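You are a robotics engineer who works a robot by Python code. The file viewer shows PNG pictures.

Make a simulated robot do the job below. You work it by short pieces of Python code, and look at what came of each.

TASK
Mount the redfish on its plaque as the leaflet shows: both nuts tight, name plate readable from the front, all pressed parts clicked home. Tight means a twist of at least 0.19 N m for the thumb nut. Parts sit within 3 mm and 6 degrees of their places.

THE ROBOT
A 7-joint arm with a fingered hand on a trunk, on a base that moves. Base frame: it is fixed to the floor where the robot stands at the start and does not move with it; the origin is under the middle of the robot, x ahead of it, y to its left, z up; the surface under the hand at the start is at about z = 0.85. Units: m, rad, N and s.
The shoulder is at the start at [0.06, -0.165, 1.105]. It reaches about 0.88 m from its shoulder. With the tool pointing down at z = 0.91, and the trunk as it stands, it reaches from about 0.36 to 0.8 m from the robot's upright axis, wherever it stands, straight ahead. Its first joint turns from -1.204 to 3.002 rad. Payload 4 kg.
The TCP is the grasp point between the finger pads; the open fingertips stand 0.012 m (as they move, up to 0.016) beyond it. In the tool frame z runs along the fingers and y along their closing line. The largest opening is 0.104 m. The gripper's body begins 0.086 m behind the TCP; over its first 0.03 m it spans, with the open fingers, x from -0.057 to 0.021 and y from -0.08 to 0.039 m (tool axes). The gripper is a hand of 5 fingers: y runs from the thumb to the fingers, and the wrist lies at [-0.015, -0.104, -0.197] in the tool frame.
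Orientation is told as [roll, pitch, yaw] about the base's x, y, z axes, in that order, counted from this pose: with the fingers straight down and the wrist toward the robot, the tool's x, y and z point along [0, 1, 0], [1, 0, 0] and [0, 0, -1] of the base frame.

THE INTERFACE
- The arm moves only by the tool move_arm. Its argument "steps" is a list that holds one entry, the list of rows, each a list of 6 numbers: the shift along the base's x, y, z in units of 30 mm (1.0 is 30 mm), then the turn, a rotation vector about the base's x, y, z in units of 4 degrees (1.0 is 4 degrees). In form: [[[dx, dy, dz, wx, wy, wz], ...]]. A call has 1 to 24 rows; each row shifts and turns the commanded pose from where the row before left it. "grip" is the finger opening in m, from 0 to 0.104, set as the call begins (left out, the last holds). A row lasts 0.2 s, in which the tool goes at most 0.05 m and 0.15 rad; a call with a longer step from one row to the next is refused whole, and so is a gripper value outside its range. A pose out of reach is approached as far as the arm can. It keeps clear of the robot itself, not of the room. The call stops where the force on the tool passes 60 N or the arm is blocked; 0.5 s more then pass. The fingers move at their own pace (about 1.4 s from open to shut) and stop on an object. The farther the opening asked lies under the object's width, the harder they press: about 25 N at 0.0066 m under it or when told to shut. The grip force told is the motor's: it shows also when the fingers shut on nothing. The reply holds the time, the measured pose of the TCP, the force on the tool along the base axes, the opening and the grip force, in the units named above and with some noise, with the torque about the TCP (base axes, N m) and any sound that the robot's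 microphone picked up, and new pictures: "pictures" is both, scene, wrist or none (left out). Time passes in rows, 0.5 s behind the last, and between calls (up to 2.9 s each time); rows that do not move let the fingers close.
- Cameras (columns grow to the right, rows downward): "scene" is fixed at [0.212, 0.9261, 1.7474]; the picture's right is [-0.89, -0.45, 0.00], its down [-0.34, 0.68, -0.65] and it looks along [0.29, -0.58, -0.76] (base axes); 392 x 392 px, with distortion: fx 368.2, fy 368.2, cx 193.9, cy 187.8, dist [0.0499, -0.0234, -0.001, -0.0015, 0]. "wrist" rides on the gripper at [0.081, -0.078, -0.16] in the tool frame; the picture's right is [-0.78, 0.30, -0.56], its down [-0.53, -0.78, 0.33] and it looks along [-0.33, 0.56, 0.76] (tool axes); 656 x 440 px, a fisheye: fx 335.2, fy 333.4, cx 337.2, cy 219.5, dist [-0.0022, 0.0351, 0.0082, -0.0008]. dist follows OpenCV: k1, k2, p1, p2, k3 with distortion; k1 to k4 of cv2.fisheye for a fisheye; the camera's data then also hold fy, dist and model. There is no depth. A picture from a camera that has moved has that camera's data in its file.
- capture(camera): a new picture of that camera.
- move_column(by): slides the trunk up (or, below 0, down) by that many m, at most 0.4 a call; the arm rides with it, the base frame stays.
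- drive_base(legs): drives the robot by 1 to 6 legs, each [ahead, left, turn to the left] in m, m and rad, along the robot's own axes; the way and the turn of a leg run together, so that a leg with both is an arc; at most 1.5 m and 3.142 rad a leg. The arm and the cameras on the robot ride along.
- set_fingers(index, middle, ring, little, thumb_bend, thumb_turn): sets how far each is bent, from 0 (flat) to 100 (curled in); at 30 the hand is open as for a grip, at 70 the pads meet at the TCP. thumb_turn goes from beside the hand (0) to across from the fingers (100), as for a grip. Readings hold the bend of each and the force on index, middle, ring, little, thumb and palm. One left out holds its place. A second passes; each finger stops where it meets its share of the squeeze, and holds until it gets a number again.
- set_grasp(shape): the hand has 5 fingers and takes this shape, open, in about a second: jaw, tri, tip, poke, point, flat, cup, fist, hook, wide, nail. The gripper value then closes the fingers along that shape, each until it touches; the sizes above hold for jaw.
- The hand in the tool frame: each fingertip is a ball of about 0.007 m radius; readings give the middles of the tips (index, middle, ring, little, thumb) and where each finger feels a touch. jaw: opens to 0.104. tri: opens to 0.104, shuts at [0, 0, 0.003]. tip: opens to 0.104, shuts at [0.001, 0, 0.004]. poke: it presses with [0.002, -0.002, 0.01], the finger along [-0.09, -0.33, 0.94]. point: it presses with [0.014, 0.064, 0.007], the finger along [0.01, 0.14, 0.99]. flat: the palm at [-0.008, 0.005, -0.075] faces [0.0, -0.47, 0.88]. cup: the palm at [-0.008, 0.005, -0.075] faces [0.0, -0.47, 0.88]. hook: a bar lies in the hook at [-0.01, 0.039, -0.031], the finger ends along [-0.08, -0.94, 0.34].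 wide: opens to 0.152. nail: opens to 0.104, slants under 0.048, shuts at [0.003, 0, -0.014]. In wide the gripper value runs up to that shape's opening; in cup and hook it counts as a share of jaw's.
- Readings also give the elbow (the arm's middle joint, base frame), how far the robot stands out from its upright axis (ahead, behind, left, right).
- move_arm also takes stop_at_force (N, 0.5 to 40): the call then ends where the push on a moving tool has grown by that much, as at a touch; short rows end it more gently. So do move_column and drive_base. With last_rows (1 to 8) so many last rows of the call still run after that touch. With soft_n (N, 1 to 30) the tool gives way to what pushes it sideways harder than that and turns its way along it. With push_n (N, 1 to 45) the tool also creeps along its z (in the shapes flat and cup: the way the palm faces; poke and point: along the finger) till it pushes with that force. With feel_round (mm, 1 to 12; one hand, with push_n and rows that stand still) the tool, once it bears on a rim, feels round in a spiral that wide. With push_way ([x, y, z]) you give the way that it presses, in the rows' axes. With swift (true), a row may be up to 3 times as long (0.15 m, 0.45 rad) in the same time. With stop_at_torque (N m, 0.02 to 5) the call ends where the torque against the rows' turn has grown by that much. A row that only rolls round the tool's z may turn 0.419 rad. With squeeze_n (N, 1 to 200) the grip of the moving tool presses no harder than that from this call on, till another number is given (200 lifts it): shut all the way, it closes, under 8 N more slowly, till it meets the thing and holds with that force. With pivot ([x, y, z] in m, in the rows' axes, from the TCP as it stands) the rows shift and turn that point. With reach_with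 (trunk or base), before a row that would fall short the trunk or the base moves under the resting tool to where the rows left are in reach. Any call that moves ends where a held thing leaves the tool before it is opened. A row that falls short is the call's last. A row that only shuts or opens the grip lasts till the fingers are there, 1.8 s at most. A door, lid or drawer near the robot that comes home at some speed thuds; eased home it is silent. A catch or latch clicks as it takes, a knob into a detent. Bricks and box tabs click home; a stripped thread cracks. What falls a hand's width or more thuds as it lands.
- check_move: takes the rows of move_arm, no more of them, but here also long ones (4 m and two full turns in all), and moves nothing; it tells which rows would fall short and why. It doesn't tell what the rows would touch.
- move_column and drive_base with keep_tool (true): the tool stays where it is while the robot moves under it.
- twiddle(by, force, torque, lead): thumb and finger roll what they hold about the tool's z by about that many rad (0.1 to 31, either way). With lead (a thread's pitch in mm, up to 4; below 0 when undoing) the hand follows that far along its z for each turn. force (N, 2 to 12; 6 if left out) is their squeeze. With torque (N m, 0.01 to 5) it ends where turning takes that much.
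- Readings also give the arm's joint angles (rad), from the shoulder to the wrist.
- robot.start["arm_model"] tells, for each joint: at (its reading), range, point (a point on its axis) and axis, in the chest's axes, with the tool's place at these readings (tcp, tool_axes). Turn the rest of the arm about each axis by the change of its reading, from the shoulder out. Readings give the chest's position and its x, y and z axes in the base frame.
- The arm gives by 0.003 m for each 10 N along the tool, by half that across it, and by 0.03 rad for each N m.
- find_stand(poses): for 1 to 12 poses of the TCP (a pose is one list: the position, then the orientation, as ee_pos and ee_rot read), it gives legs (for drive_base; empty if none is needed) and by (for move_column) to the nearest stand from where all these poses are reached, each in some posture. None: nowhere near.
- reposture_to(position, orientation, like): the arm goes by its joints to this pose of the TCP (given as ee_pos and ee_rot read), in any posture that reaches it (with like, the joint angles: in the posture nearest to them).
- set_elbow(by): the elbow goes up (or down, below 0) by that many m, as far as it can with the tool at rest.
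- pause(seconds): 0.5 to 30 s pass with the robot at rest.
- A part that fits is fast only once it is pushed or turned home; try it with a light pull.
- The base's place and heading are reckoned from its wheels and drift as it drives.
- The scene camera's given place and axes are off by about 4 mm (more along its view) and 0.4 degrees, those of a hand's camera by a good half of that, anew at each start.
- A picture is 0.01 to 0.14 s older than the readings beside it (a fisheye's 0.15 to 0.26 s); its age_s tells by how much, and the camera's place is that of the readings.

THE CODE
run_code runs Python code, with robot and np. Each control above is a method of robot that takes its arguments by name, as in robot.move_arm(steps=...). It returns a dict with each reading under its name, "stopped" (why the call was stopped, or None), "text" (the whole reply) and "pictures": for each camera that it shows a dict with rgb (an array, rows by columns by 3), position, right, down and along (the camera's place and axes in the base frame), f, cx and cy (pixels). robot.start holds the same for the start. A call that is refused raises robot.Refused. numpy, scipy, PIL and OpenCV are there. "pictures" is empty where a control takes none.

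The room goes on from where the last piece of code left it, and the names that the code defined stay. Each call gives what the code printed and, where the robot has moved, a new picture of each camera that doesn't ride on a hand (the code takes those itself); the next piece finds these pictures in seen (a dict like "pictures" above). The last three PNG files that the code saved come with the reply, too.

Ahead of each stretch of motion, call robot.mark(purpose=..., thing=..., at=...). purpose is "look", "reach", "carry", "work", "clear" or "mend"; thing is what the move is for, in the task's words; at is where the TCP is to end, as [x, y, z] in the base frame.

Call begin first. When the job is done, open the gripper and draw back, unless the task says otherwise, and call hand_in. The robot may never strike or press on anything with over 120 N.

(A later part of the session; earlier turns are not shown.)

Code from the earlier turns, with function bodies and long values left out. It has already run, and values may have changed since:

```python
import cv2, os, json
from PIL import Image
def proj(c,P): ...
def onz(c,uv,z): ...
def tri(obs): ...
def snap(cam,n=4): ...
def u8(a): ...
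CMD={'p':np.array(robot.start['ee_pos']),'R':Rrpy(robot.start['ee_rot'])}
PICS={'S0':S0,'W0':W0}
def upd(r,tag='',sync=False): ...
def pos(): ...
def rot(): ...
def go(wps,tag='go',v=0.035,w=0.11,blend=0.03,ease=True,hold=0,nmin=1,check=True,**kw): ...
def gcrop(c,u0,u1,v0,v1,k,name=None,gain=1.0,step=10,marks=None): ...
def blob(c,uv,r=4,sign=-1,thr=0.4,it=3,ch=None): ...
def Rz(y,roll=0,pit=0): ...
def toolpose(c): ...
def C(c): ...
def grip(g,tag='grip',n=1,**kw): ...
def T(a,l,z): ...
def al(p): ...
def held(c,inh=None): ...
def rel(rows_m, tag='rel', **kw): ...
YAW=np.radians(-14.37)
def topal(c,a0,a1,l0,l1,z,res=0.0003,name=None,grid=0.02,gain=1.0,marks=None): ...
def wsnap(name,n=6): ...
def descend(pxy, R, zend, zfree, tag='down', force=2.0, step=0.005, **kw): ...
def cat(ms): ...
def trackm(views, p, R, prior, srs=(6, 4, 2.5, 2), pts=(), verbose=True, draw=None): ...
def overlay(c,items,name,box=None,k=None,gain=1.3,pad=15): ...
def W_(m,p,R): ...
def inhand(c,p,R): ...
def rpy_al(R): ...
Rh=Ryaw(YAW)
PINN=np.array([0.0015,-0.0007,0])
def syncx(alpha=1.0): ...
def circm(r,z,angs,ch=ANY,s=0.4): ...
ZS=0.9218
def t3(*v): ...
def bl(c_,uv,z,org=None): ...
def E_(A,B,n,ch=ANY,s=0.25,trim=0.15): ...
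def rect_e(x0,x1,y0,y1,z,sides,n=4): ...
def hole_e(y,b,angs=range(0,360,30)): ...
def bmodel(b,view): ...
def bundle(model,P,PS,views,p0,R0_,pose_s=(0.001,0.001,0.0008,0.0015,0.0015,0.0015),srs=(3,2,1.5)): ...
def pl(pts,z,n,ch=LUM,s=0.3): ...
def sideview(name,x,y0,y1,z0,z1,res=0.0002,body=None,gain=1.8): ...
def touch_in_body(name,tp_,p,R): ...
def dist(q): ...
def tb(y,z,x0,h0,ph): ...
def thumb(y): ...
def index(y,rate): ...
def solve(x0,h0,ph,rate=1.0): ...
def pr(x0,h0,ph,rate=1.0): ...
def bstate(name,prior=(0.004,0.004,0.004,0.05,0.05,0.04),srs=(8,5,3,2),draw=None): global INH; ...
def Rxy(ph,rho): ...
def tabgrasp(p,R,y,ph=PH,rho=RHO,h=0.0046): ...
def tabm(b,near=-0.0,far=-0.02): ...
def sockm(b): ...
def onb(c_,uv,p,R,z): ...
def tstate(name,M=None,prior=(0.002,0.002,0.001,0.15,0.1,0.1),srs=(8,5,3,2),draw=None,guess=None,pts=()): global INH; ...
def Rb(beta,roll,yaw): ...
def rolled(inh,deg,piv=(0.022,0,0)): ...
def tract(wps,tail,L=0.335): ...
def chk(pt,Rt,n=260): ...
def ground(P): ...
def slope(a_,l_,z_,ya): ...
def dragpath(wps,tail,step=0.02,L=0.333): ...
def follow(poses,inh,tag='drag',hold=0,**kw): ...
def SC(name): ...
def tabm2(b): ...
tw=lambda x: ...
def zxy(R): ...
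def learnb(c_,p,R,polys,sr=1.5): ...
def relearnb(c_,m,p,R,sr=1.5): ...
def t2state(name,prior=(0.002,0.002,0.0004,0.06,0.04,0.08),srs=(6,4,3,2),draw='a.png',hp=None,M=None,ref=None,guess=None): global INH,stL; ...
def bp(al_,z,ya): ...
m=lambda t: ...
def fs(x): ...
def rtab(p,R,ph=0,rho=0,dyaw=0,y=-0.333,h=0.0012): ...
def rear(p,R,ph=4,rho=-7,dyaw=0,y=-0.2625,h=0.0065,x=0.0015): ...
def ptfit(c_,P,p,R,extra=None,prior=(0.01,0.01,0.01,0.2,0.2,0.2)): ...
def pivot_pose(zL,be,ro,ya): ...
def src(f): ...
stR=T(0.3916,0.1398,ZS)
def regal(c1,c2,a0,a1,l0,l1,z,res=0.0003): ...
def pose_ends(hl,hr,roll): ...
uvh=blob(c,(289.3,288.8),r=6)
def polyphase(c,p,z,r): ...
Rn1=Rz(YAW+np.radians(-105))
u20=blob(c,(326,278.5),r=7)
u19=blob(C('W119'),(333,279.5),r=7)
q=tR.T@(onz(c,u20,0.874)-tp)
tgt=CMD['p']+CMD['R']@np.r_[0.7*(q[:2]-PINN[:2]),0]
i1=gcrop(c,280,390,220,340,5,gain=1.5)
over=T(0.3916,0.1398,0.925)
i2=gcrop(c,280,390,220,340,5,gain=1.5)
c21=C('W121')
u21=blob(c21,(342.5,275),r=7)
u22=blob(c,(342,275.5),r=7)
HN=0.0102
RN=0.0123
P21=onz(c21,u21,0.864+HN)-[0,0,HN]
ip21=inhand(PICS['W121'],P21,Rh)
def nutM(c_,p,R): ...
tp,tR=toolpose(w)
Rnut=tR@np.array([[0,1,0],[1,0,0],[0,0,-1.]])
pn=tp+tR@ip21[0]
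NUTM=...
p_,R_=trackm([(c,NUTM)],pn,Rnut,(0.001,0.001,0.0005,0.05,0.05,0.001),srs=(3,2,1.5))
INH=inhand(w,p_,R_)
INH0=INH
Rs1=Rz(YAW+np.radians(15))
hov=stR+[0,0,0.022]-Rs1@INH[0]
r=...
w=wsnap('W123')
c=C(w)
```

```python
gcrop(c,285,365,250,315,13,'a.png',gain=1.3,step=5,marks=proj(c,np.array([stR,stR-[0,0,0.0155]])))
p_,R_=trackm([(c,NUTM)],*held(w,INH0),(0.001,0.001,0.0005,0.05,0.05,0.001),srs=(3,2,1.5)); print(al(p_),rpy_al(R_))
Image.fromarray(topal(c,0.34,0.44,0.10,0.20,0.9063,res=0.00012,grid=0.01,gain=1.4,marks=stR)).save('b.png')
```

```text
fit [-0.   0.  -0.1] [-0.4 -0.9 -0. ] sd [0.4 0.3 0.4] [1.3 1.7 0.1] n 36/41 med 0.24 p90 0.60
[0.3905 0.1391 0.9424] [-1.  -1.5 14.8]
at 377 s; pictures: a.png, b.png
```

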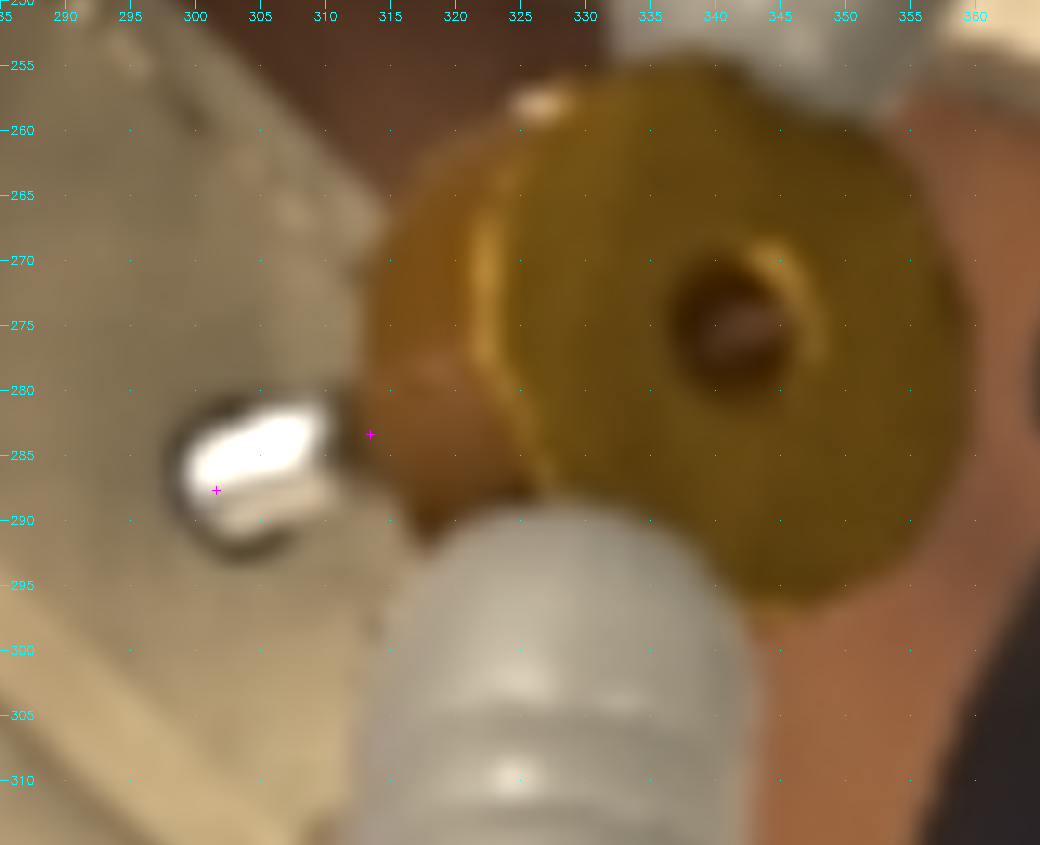

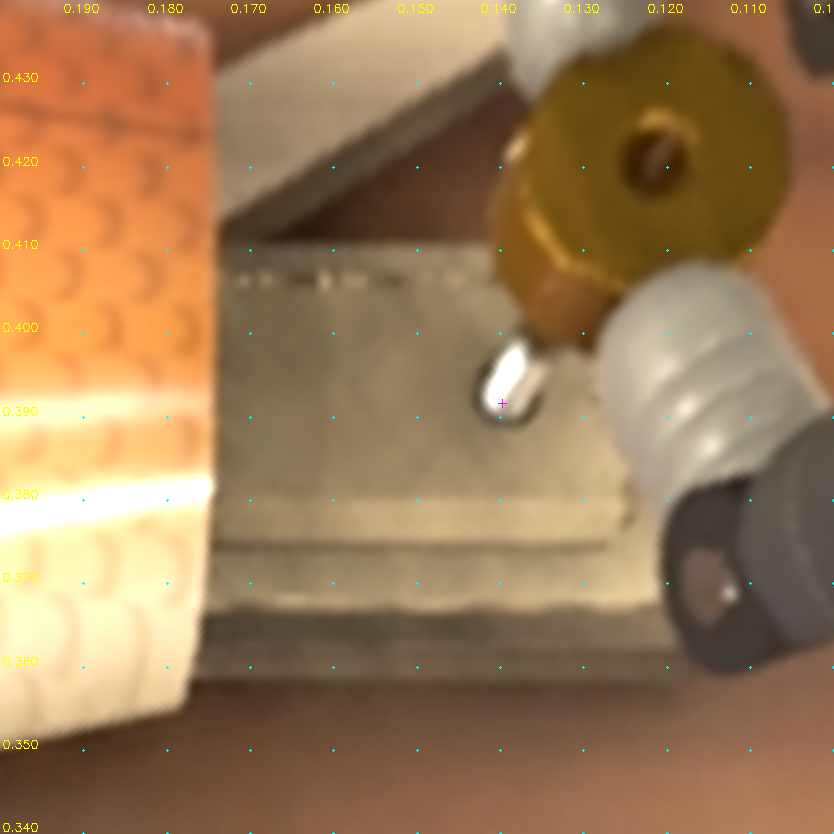

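```python
INH=inhand(w,p_,R_)
print('wood near edge',al(onz(c,proj(c,T(0.362,0.15,0.9063)),0.883)),al(onz(c,proj(c,T(0.3585,0.15,0.9063)),0.871)))
stR=T(0.3923,0.1394,ZS)
syncx(1.0)
d=(stR-p_); d[2]=0
tp,tR=toolpose(w); tgt=tp+d; print(al(tgt),al(CMD['p']))
Rs1=Rz(YAW+np.radians(15))
r=descend(tgt,Rs1,ZS-0.006-0.007,ZS-0.006+0.008,force=2.0,step=0.003)
print('nut bottom',al(pos()+rot()@INH[0]))
w=wsnap('W124'); c=C(w)
p_,R_=trackm([(c,NUTM)],*held(w,INH0),(0.001,0.001,0.0005,0.05,0.05,0.001),srs=(3,2,1.5)); print(al(p_),rpy_al(R_))
gcrop(c,265,385,230,335,9,'a.png',gain=1.4,step=10,marks=proj(c,np.array([stR,stR-[0,0,0.0155]])));
```

```text
wood near edge [0.3702 0.1445 0.883 ] [0.3702 0.1417 0.871 ]
[0.3928 0.1391 0.9364] [0.391  0.1387 0.9364]
down t=379.0 pos [0.4151, 0.039, 0.9095] rot [0.0, 0.003, 0.013] F [0.4, -0.2, -1.5] M [0.01, -0.01, 0.0] w 0.017 gf 8.5 ff [8.2, 0.1, 0.0, 0.0, 8.3, 0.0] 
   | touch: [[0.0013, 0.0107, -0.0106], -, -, -, [0.0017, -0.0126, -0.0123]] | joints allow a turn about the tool's z of: [5.76, -0.349]
nut bottom [0.392  0.1411 0.9154]
  fit [-0.3  0.3  0.1] [-0.8  0.  -0. ] sd [0.4 0.2 0.4] [1.1 1.7 0.1] n 39/41 med 0.28 p90 0.67
[0.3912 0.1405 0.9156] [-1.5 -0.1 15.2]
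at 379 s; pictures: scene, a.png
```

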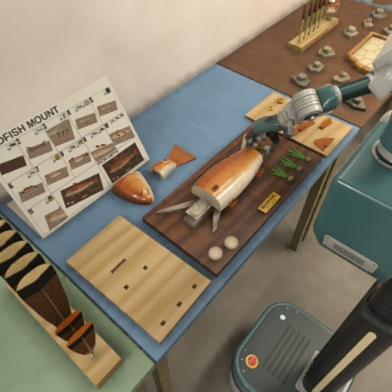

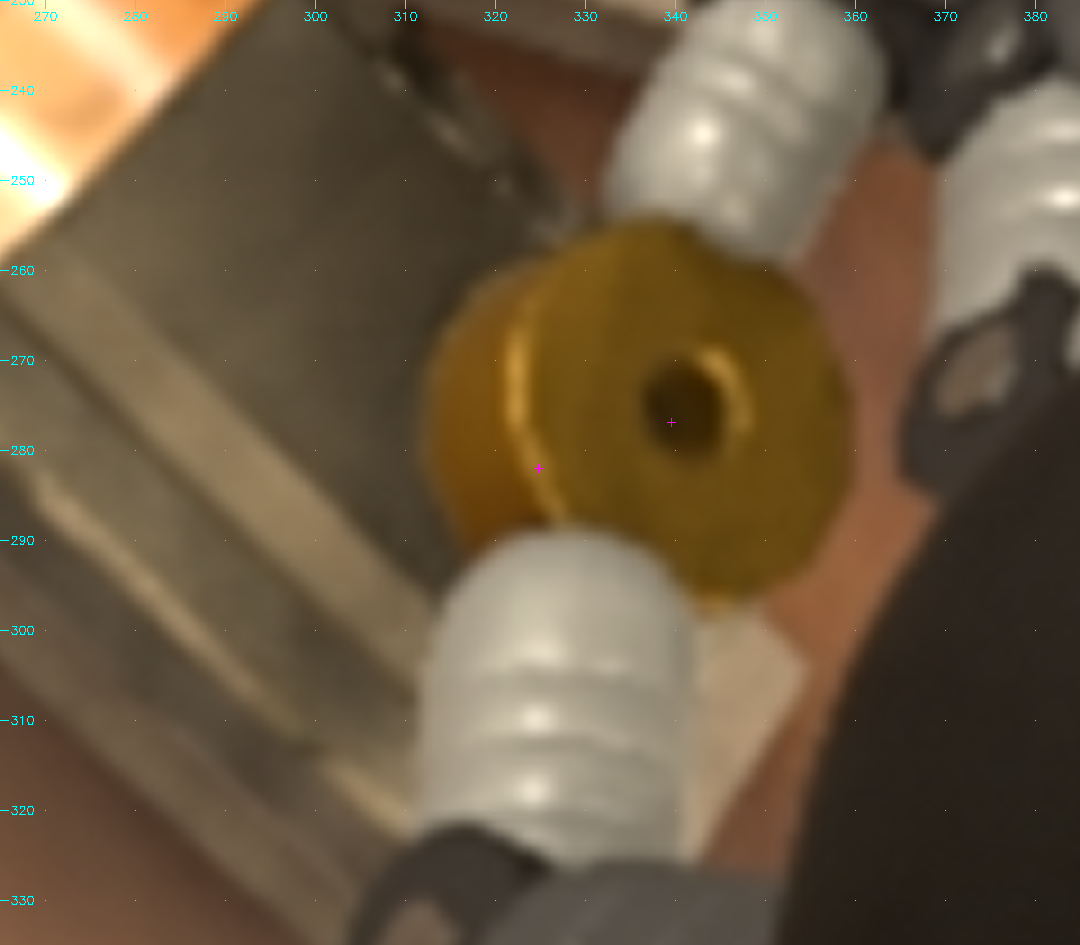

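```python
r=rel([(0,0,-0.002)]*5,tag='down',stop_at_force=2.0)
print('nut bottom',al(pos()+rot()@INH[0]))
w=wsnap('W125'); c=C(w)
p_,R_=trackm([(c,NUTM)],*held(w,INH0),(0.001,0.001,0.0005,0.05,0.05,0.001),srs=(3,2,1.5)); print(al(p_),rpy_al(R_))
gcrop(c,265,385,230,335,9,'a.png',gain=1.4,step=10,marks=proj(c,np.array([stR,stR-[0,0,0.0155]])));
```

```text
down t=380.1 pos [0.4155, 0.0384, 0.9066] rot [0.0, 0.003, 0.013] F [-0.1, 1.1, 0.4] M [-0.03, 0.0, 0.03] w 0.017 gf 7.9 ff [8.2, 0.0, 0.0, 0.1, 8.9, 0.1] STOP:stopped in row 3: the force on the tool changed by as much as was asked; the commanded pose now lies on the row's line, as far along as the tool got
   | touch: [[0.0006, 0.0107, -0.0109], -, -, -, [0.0014, -0.0124, -0.0108]] | joints allow a turn about the tool's z of: [5.76, -0.349] | stopped in row 3: the force on the tool changed by as much as was asked; the commanded pose now lies on the row's line, as far along as the tool got
nut bottom [0.3925 0.1407 0.9125]
  fit [-0.5  0.4 -0.1] [-0.1  0.  -0. ] sd [0.4 0.3 0.4] [1.  1.7 0.1] n 37/41 med 0.30 p90 0.52
[0.3911 0.1406 0.9132] [-0.8 -0.  15.3]
at 380 s; pictures: scene, a.png
```

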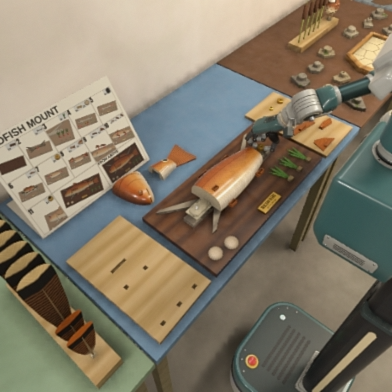

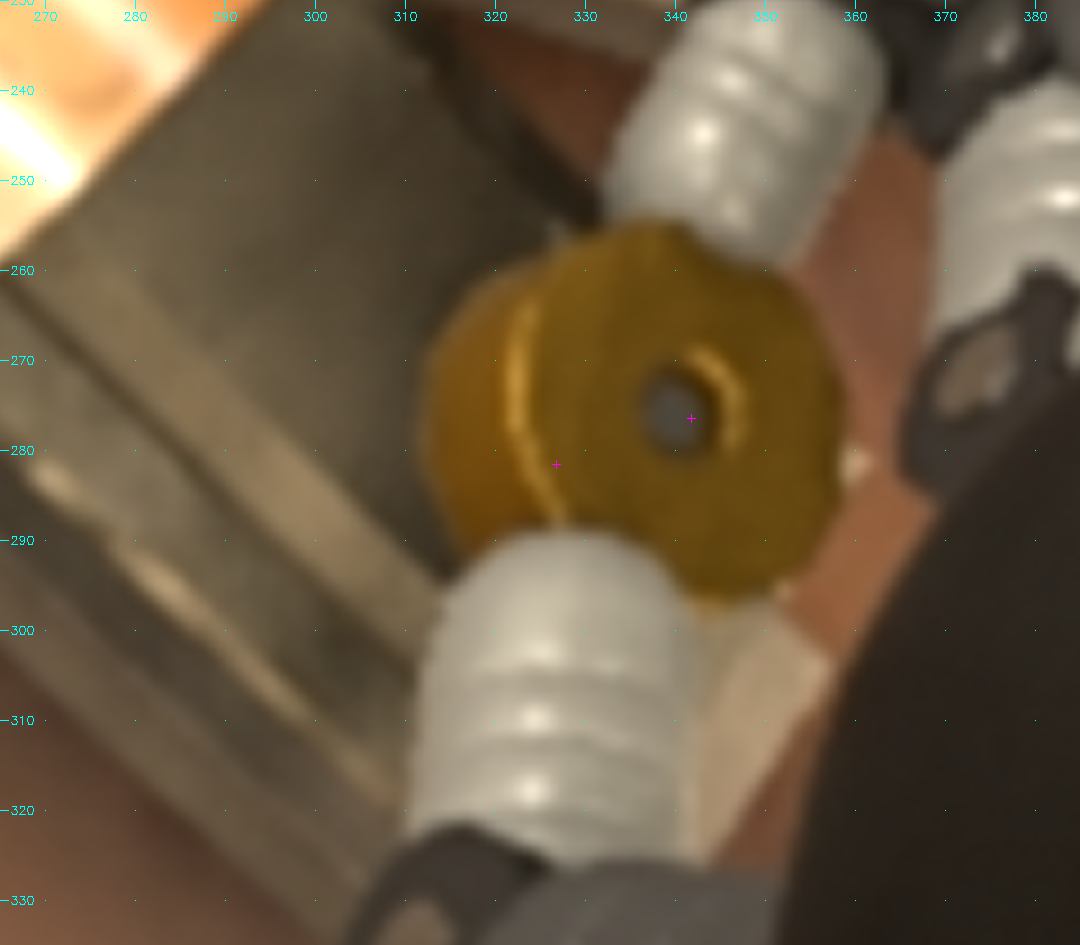

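```python
robot.mark(purpose="work",thing="thumb nut",at=[float(x) for x in pos()-[0,0,0.005]])
r=robot.twiddle(by=6.3,force=6,torque=0.12,lead=1.0); upd(r,'twiddle',sync=True); print(r['text'])
w=wsnap('W126'); c=C(w)
p_,R_=trackm([(c,NUTM)],p_-[0,0,0.001],R_,(0.0005,0.0005,0.002,0.05,0.05,0.001),srs=(3,2,1.5)); print(al(p_),rpy_al(R_))
gcrop(c,265,385,230,335,9,'a.png',gain=1.4,step=10,marks=proj(c,np.array([stR,stR-[0,0,0.0155]])));
```

```text
twiddle t=406.4 pos [0.4158, 0.0375, 0.9053] rot [0.0, 0.003, 0.013] F [-0.1, 1.4, -0.3] M [-0.02, -0.01, -0.03] w 0.0247 gf 0.1 ff [0.0, 0.0, 0.1, 0.1, 0.4, 0.0] 
   | touch: [-, -, -, -, [-0.0019, -0.0124, -0.014]] | fingers rolled: 6.283 | strokes: 13
t: 406.4
ee_pos: [0.4158, 0.0375, 0.9053]
ee_rot: [0.0, 0.003, 0.013]
ft_force: [-0.1, 1.4, -0.3]
moment: [-0.02, -0.01, -0.03]
gripper_width: 0.0247
finger_force: 0.1
shape: nail
bend: [71.0, 95.0, 97.0, 98.0, 50.0, 100.0]
finger forces: [0.0, 0.0, 0.1, 0.1, 0.4, 0.0]
fingertips: [[0.0082, 0.0202, -0.013], [-0.0084, -0.0025, -0.0515], [-0.0253, -0.0063, -0.0594], [-0.0365, -0.0074, -0.0645], [-0.003, -0.0195, -0.0136]]
touch: [-, -, -, -, [-0.0019, -0.0124, -0.014]]
joint angles: [1.115, 1.447, -1.539, 2.264, -2.389, 0.801, -2.281]
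elbow: [0.0553, -0.1344, 1.1996]
trunk travel left (down, up): [-0.722, 0.188]
robot x, y, heading: [0.0593, 0.3798, -0.243]
stands out: [0.486, 0.24, 0.24, 0.572]
chest position: [0.06, 0.3731, 1.2263]
chest axes: [[0.9701, -0.2427, -0.0012], [0.2427, 0.9701, 0.0035], [0.0003, -0.0037, 1.0]]
fingers rolled: 6.283
strokes: 13
  fit [-0.1 -0.4 -0.1] [ 0.3 -0.7  0. ] sd [0.4 0.3 0.6] [1.  1.5 0.1] n 35/41 med 0.23 p90 0.56
[0.3911 0.1402 0.912 ] [-0.5 -0.7 15.3]
at 406 s; pictures: scene, a.png
```

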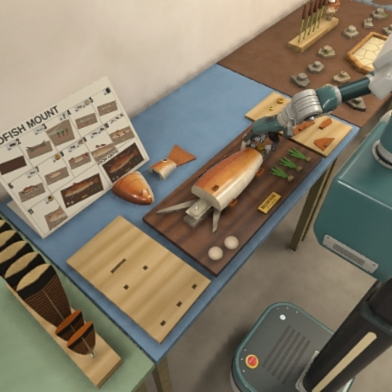

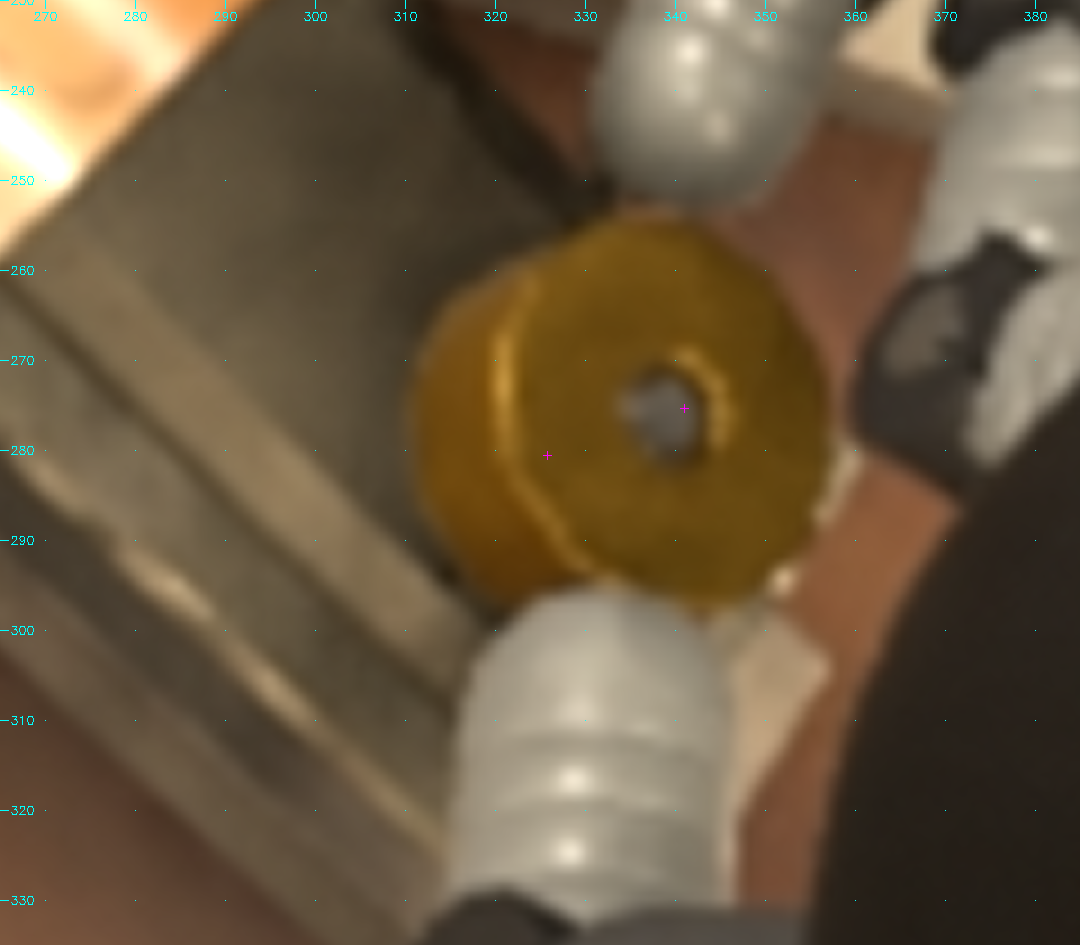

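```python
def nutlook(name,p,R,st):
    w_=wsnap(name); c_=C(w_)
    p2,R2=trackm([(c_,NUTM)],p,R,(0.0005,0.0005,0.002,0.05,0.05,0.001),srs=(3,2,1.5)); print(al(p2),rpy_al(R2))
    gcrop(c_,265,385,230,335,9,'a.png',gain=1.4,step=10,marks=proj(c_,np.array([st,st-[0,0,0.0155]])))
    return w_,c_,p2,R2
r=robot.twiddle(by=14,force=6,torque=0.12,lead=0.9); upd(r,'twiddle',sync=True)
w,c,p_,R_=nutlook('W127',p_-[0,0,0.002],R_,stR)
```

```text
twiddle t=463.9 pos [0.4151, 0.038, 0.9047] rot [0.005, 0.004, 0.001] F [1.3, -0.4, 0.0] M [-0.01, 0.0, 0.0] w 0.0416 gf 0.1 ff [0.0, 0.1, 0.0, 0.0, 0.1, 0.0] STOP:the twist at the wrist rose to the torque asked for
   | fingers rolled: 13.788 | strokes: 23 | stopped: the twist at the wrist rose to the torque asked for
  fit [ 0.2  0.  -1.2] [-1.1  0.3 -0. ] sd [0.3 0.3 0.6] [1.1 1.5 0.1] n 37/41 med 0.19 p90 0.51
[0.3913 0.1403 0.9088] [-1.6 -0.4 15.3]
at 464 s; pictures: scene, a.png
```

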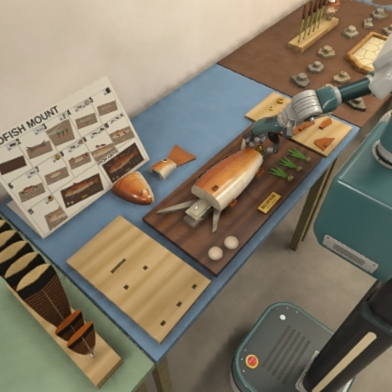

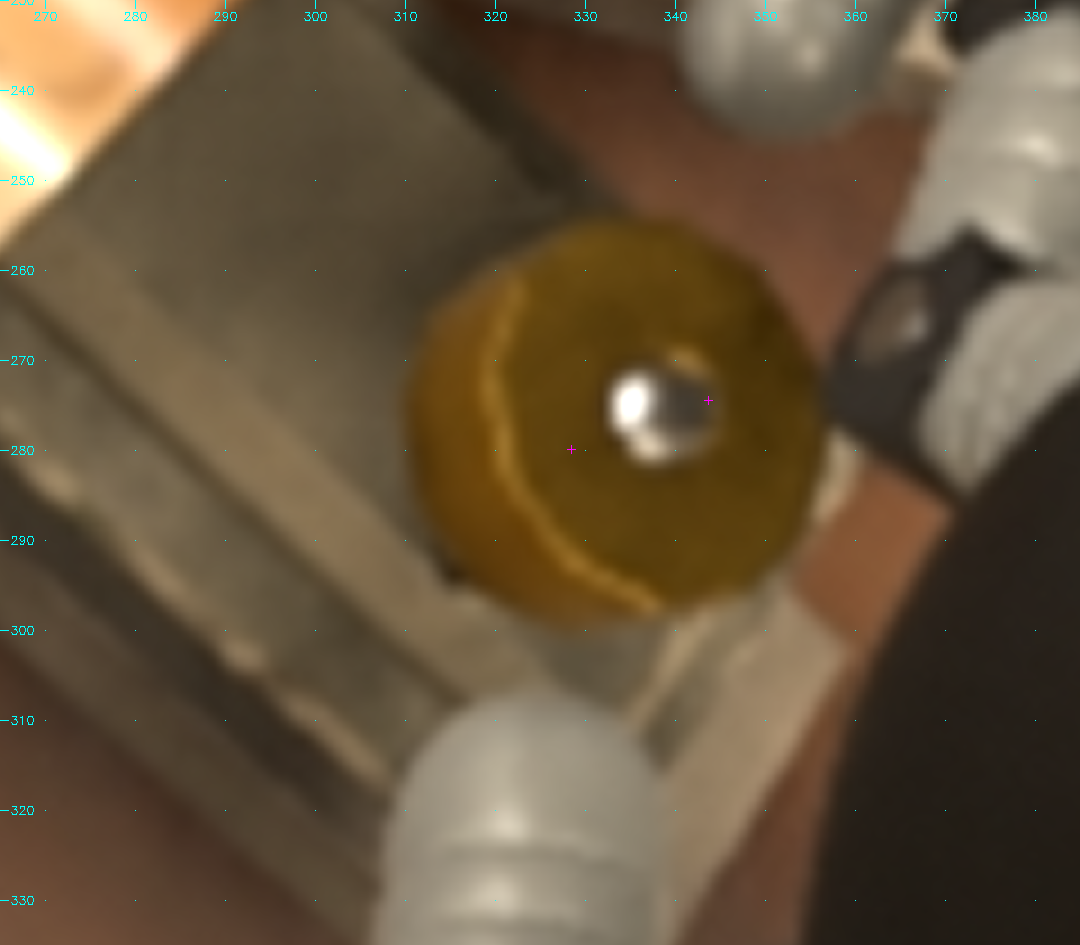

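```python
print(r['text'])
c23=C('W123')
hb=onz(c23,(303.2,286.8),0.9063); print(al(hb))
i1=topal(c23,0.36,0.42,0.11,0.18,0.9063,res=0.00012,grid=0.01,gain=1.5,marks=hb)
i2=topal(c,0.36,0.42,0.11,0.18,0.9063,res=0.00012,grid=0.01,gain=1.8,marks=onz(c,proj(c,p_),0.9063))
Image.fromarray(np.hstack([i1,i2])).save('a.png')
PICS['S127']=snap('scene',8)
gcrop(PICS['S127'],235,285,125,175,18,'b.png',gain=1.2);
```

```text
t: 463.9
ee_pos: [0.4151, 0.038, 0.9047]
ee_rot: [0.005, 0.004, 0.001]
ft_force: [1.3, -0.4, 0.0]
moment: [-0.01, 0.0, 0.0]
gripper_width: 0.0416
finger_force: 0.1
shape: nail
bend: [63.0, 93.0, 95.0, 96.0, 42.0, 100.0]
finger forces: [0.0, 0.1, 0.0, 0.0, 0.1, 0.0]
fingertips: [[0.0016, 0.0275, -0.0131], [-0.0088, -0.0043, -0.0466], [-0.0245, -0.0066, -0.0552], [-0.0373, -0.0082, -0.0625], [0.0007, -0.0297, -0.0157]]
joint angles: [1.1, 1.445, -1.527, 2.26, -2.396, 0.801, -2.264]
elbow: [0.0534, -0.1347, 1.2]
trunk travel left (down, up): [-0.722, 0.188]
robot x, y, heading: [0.0592, 0.3798, -0.244]
stands out: [0.493, 0.24, 0.24, 0.572]
chest position: [0.0601, 0.3731, 1.2263]
chest axes: [[0.9701, -0.2429, -0.0013], [0.2429, 0.9701, 0.0035], [0.0004, -0.0037, 1.0]]
fingers rolled: 13.788
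strokes: 23
stopped: the twist at the wrist rose to the torque asked for
[0.3929 0.1393 0.9063]
at 464 s; pictures: a.png, b.png
```

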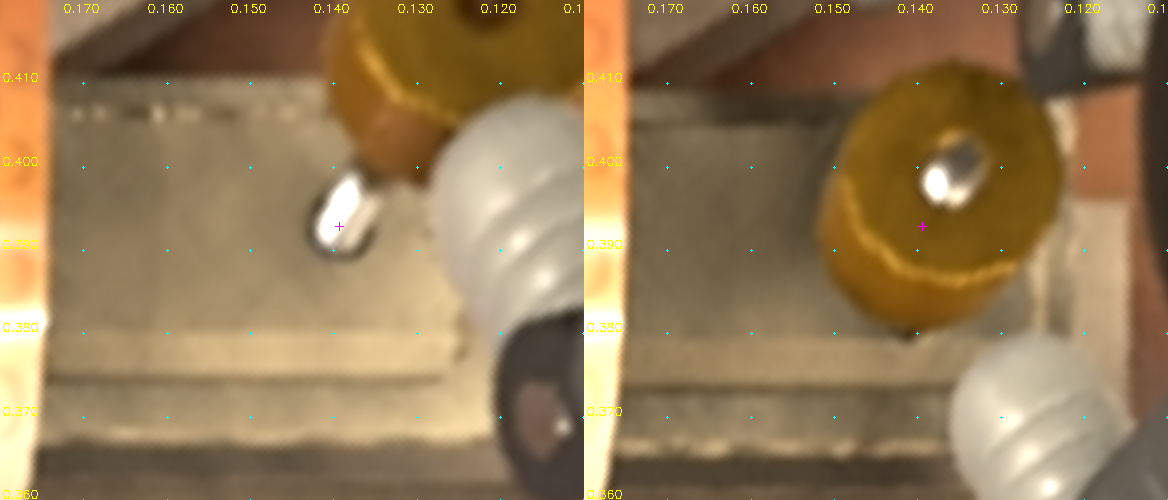

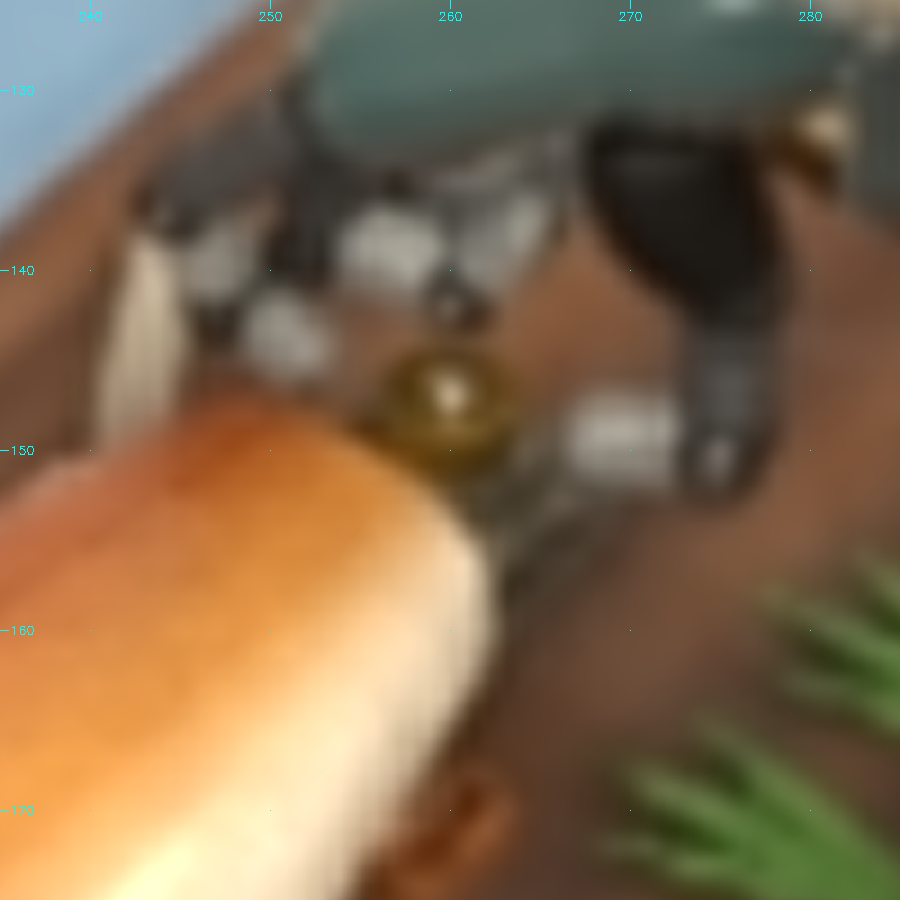

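```python
tp,tR=toolpose(w); q=tR.T@(p_-tp); print('nut in tool',q)
syncx(1.0)
d=tR@np.array([q[0]-0.0006,q[1]+0.0004,q[2]+0.0056]); print(d)
r=rel([d/2,d/2,(0,0,0),(0,0,0)],tag='grip',grip=0.028)
r=grip(0.0,squeeze_n=22,n=3); print(r['fingertips'])
w=wsnap('W128'); c=C(w); gcrop(c,265,385,230,335,9,'a.png',gain=1.4,step=10);
```

```text
nut in tool [ 0.0011 -0.0005 -0.0042]
[-0.0001  0.0005 -0.0014]
grip t=465.6 pos [0.4157, 0.0379, 0.9021] rot [0.005, 0.004, -0.001] F [-1.2, -0.4, 0.0] M [0.01, -0.01, -0.03] w 0.028 gf 0.1 ff [0.0, 0.0, 0.0, 0.0, 0.0, 0.0] 
   | mean force: [0.27, -0.19, -0.01] | joints allow a turn about the tool's z of: [5.76, -0.349]
grip t=467.4 pos [0.415, 0.0379, 0.9036] rot [0.005, 0.006, 0.001] F [0.5, -2.0, 2.3] M [0.03, 0.02, 0.02] w 0.0158 gf 22.2 ff [19.8, 0.0, 0.0, 0.0, 19.5, 0.0] 
   | mean force: [0.48, -0.88, 1.21] | touch: [[-0.0019, 0.0107, -0.0074], -, -, -, [-0.0005, -0.0126, -0.0073]] | joints allow a turn about the tool's z of: [5.76, -0.349]
[[0.0026, 0.0148, -0.0134], [-0.008, -0.0036, -0.0557], [-0.0246, -0.0063, -0.063], [-0.0353, -0.0068, -0.0688], [0.0019, -0.0178, -0.0147]]
at 467 s; pictures: scene, a.png
```

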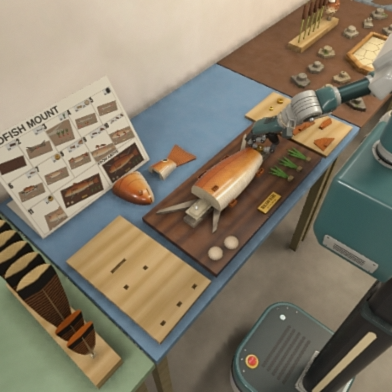

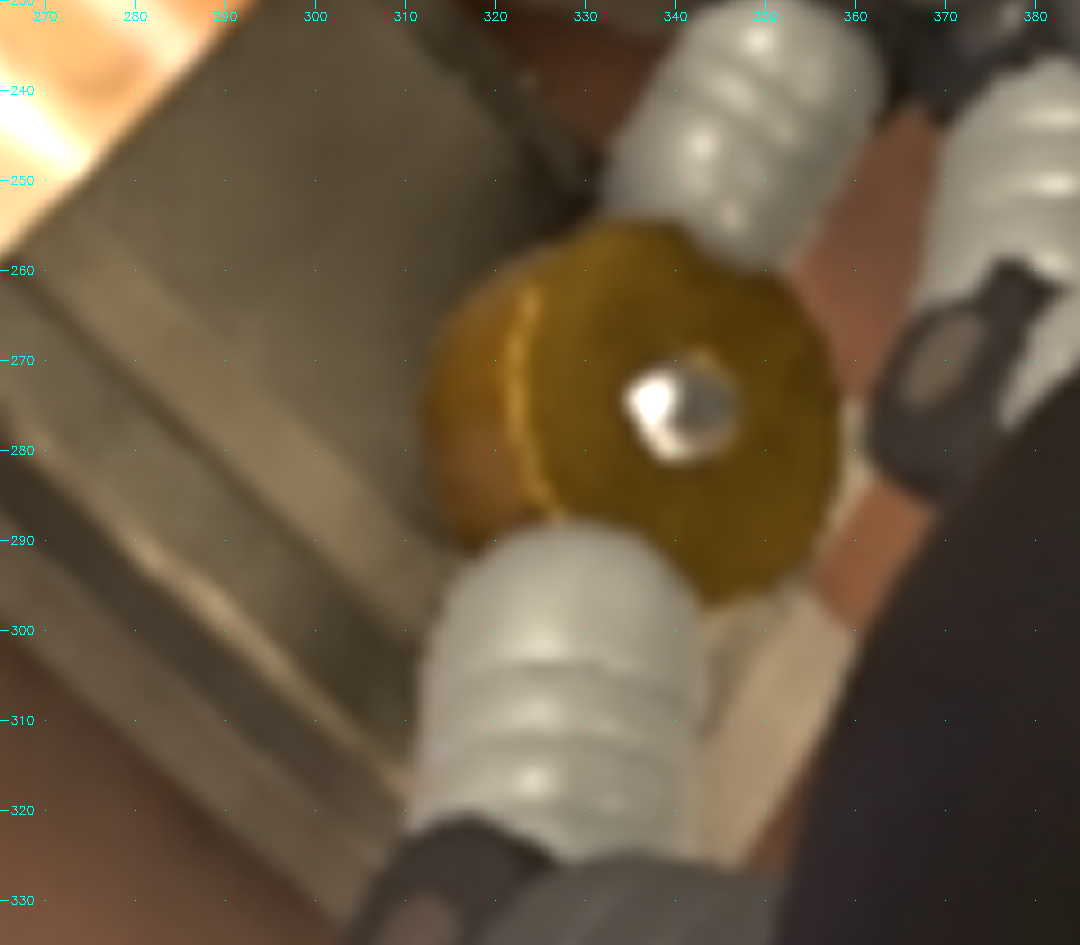

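```python
rc=robot.capture(camera='scene'); print(list(rc.keys()), rc.get('moment'), rc.get('t'))
rows=[(0,0,0,0,0,-0.035)]*16
r=rel(rows,tag='tighten',stop_at_torque=0.25); print(r['text'])
w=wsnap('W129'); c=C(w); gcrop(c,265,385,230,335,9,'a.png',gain=1.4,step=10);
```

```text
['stopped', 'text', 'taken', 'pictures'] None None
tighten t=472.5 pos [0.415, 0.0363, 0.9034] rot [0.005, 0.005, -0.551] F [-3.1, -4.1, 3.1] M [0.0, -0.04, 0.24] w 0.0146 gf 21.7 ff [19.8, 0.1, 0.0, 0.0, 21.0, 0.1] 
   | touch: [[0.0004, 0.0112, -0.0069], -, -, -, [0.002, -0.0121, -0.0091]] | joints allow a turn about the tool's z of: [5.061, -0.873]
t: 472.5
ee_pos: [0.415, 0.0363, 0.9034]
ee_rot: [0.005, 0.005, -0.551]
ft_force: [-3.1, -4.1, 3.1]
moment: [0.0, -0.04, 0.24]
gripper_width: 0.0146
finger_force: 21.7
shape: nail
bend: [73.0, 100.0, 100.0, 100.0, 50.0, 100.0]
finger forces: [19.8, 0.1, 0.0, 0.0, 21.0, 0.1]
fingertips: [[0.0051, 0.0152, -0.0126], [-0.0094, -0.0013, -0.057], [-0.024, -0.0044, -0.0649], [-0.0368, -0.0051, -0.0702], [0.002, -0.0171, -0.0143]]
touch: [[0.0004, 0.0112, -0.0069], -, -, -, [0.002, -0.0121, -0.0091]]
joint angles: [1.038, 1.306, -1.475, 2.335, -2.623, 1.286, -1.609]
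elbow: [0.0937, -0.1322, 1.1721]
joints allow a turn about the tool's z of: [5.061, -0.873]
trunk travel left (down, up): [-0.722, 0.188]
robot x, y, heading: [0.0592, 0.3798, -0.244]
stands out: [0.486, 0.24, 0.24, 0.56]
chest position: [0.0599, 0.3734, 1.2267]
chest axes: [[0.9701, -0.2429, -0.0009], [0.2429, 0.97, 0.0039], [0.0, -0.004, 1.0]]
at 472 s; pictures: scene, a.png
```

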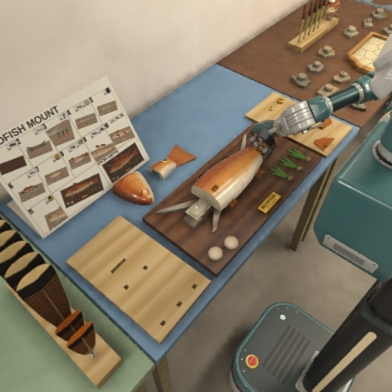

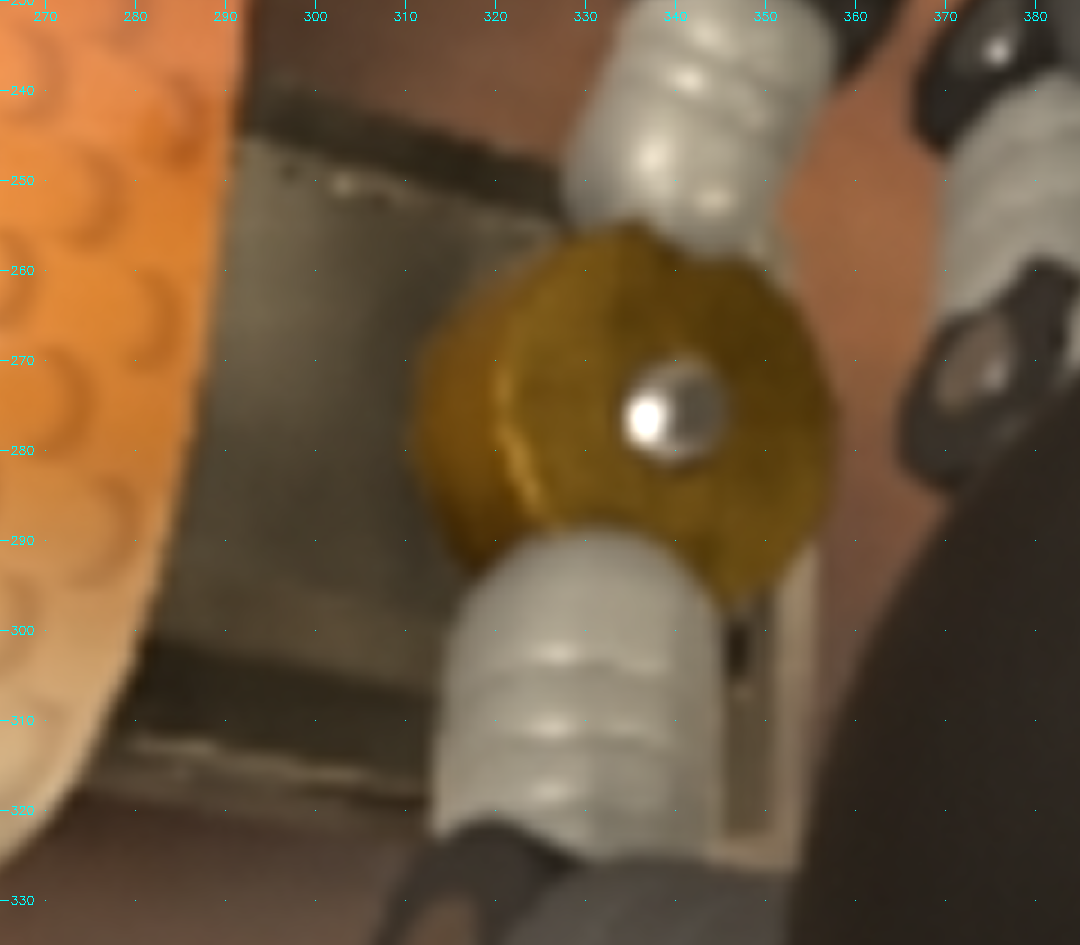

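```python
rows=[(-0.0001,-0.0001,0.00015,0,0,-0.03)]*4+[(0,0,0,0,0,0)]*2
r=rel(rows,tag='tighten',stop_at_torque=0.09); print(r['fingertips'])
ms=[r['moment']]
for k in range(2):
    r=upd(robot.pause(seconds=0.5),'hold'); ms.append(r['moment'])
print(np.mean(ms,0))
w=wsnap('W130'); c=C(w); gcrop(c,265,385,230,335,9,'a.png',gain=1.4,step=10);
```

```text
tighten t=473.7 pos [0.414, 0.0367, 0.9026] rot [0.002, 0.003, -0.677] F [-4.0, -3.9, -0.4] M [0.0, -0.04, 0.19] w 0.0145 gf 21.5 ff [19.2, 0.0, 0.0, 0.1, 20.6, 0.0] 
   | mean force: [-3.71, -3.26, 0.12] | touch: [[0.0008, 0.0102, -0.0065], -, -, -, [-0.0011, -0.0128, -0.0075]] | joints allow a turn about the tool's z of: [5.061, -1.047]
[[0.0051, 0.0152, -0.0126], [-0.0094, -0.0013, -0.057], [-0.024, -0.0044, -0.0649], [-0.0368, -0.0051, -0.0702], [0.0026, -0.0183, -0.0144]]
hold t=474.2 pos [0.414, 0.0367, 0.9026] rot [0.002, 0.003, -0.677] F [-4.4, -3.7, 0.2] M [-0.01, -0.03, 0.19] w 0.0145 gf 22.1 ff [19.1, 0.0, 0.0, 0.0, 20.8, 0.1] 
   | mean force: [-4.26, -3.12, 0.23] | touch: [[0.0013, 0.0107, -0.0071], -, -, -, [-0.0007, -0.0138, -0.0068]]
hold t=474.7 pos [0.4139, 0.0366, 0.9027] rot [0.002, 0.005, -0.677] F [-3.7, -3.6, 0.7] M [0.01, -0.04, 0.19] w 0.0145 gf 22.3 ff [18.6, 0.0, 0.1, 0.0, 20.1, 0.1] 
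   | mean force: [-4.31, -3.6, 0.83] | touch: [[0.0008, 0.0106, -0.0077], -, -, -, [-0.0003, -0.0126, -0.0071]]
[ 0.     -0.0367  0.19  ]
at 475 s; pictures: scene, a.png
```

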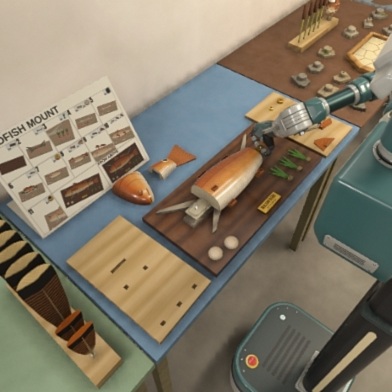

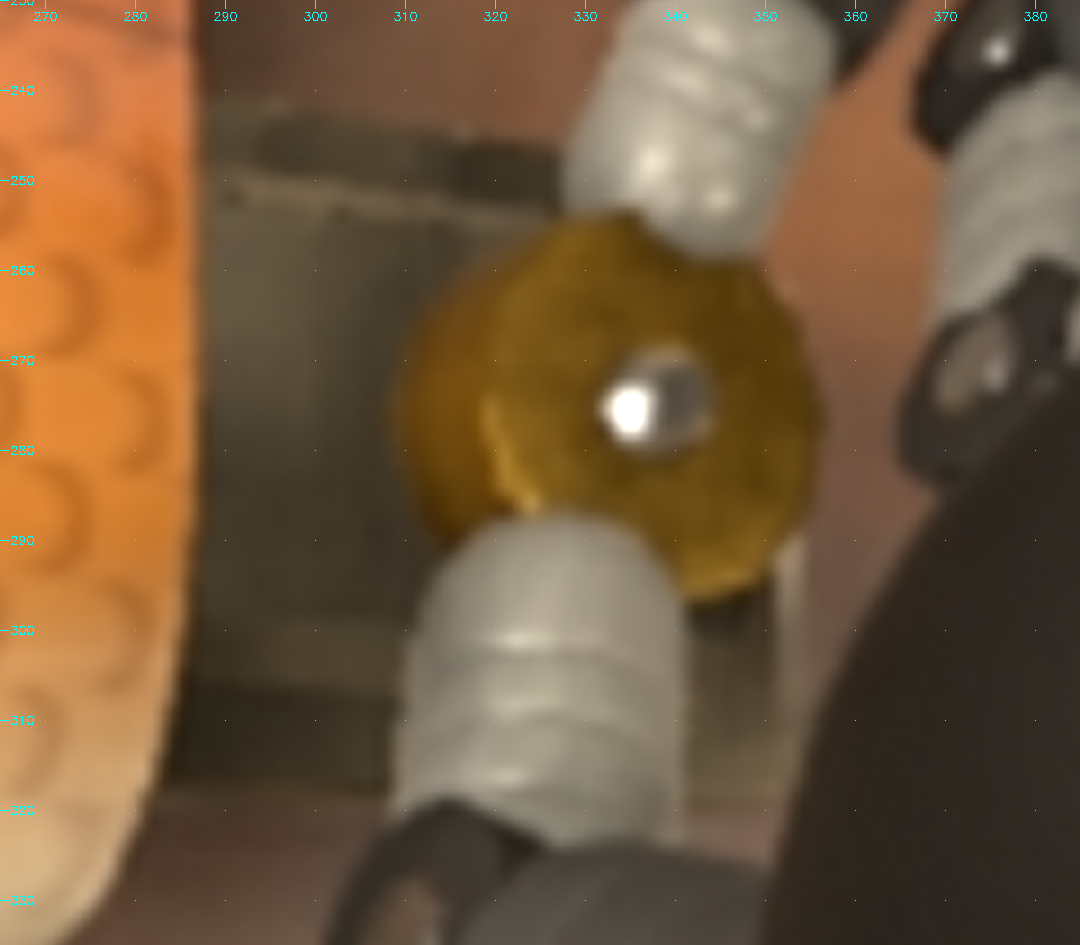

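```python
ims=[]
for nm in ('W127','W128','W129','W130'):
    w_=PICS[nm]; c_=C(w_); tp,tR=toolpose(w_)
    Rn_=tR@np.array([[0,1,0],[1,0,0],[0,0,-1.]])
    p2,R2=trackm([(c_,NUTM)],T(0.3915,0.140,0.9083),Rn_,(0.003,0.003,0.0003,0.005,0.005,0.001),srs=(4,3,2,1.5),verbose=False)
    q=al(p2); im=topal(c_,q[0]-0.016,q[0]+0.016,q[1]-0.016,q[1]+0.016,p2[2]+HN,res=0.00006,grid=0,gain=1.0).astype(np.float32)
    im=u8((im/255)**0.7*255*1.5).copy(); n=im.shape[0]
    for a_ in range(0,360,10):
        d_=np.array([-np.sin(np.radians(a_)),-np.cos(np.radians(a_))]); x0=n/2+d_*0.0145/0.00006; x1=n/2+d_*(0.0155 if a_%30 else 0.0160)/0.00006
        cv2.line(im,tuple(int(x) for x in x0),tuple(int(x) for x in x1),(0,255,255) if a_%30 else (255,255,0),1)
    cv2.circle(im,(n//2,n//2),int(0.0122/0.00006),(255,0,255),1)
    cv2.putText(im,nm,(5,20),0,0.6,(255,255,255),2); ims.append(im[:533,:533]); print(nm,q,tR.T@(p2-tp),rpy_al(Rn_))
Image.fromarray(np.vstack([np.hstack(ims[:2]),np.hstack(ims[2:])])).save('a.png')
```

```text
W127 [0.3915 0.1402 0.9083] [ 0.001  -0.0003 -0.0036] [ 0.3  0.2 14.5]
W128 [0.3918 0.1398 0.9083] [ 0.0006 -0.0004 -0.005 ] [ 0.4  0.3 14.4]
W129 [0.3919 0.1395 0.9083] [ 0.0008 -0.0004 -0.0045] [  0.4   0.4 -17.2]
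W130 [0.3916 0.1403 0.9083] [ 0.0018 -0.0002 -0.0044] [  0.2   0.3 -24.5]
at 475 s; pictures: a.png
```

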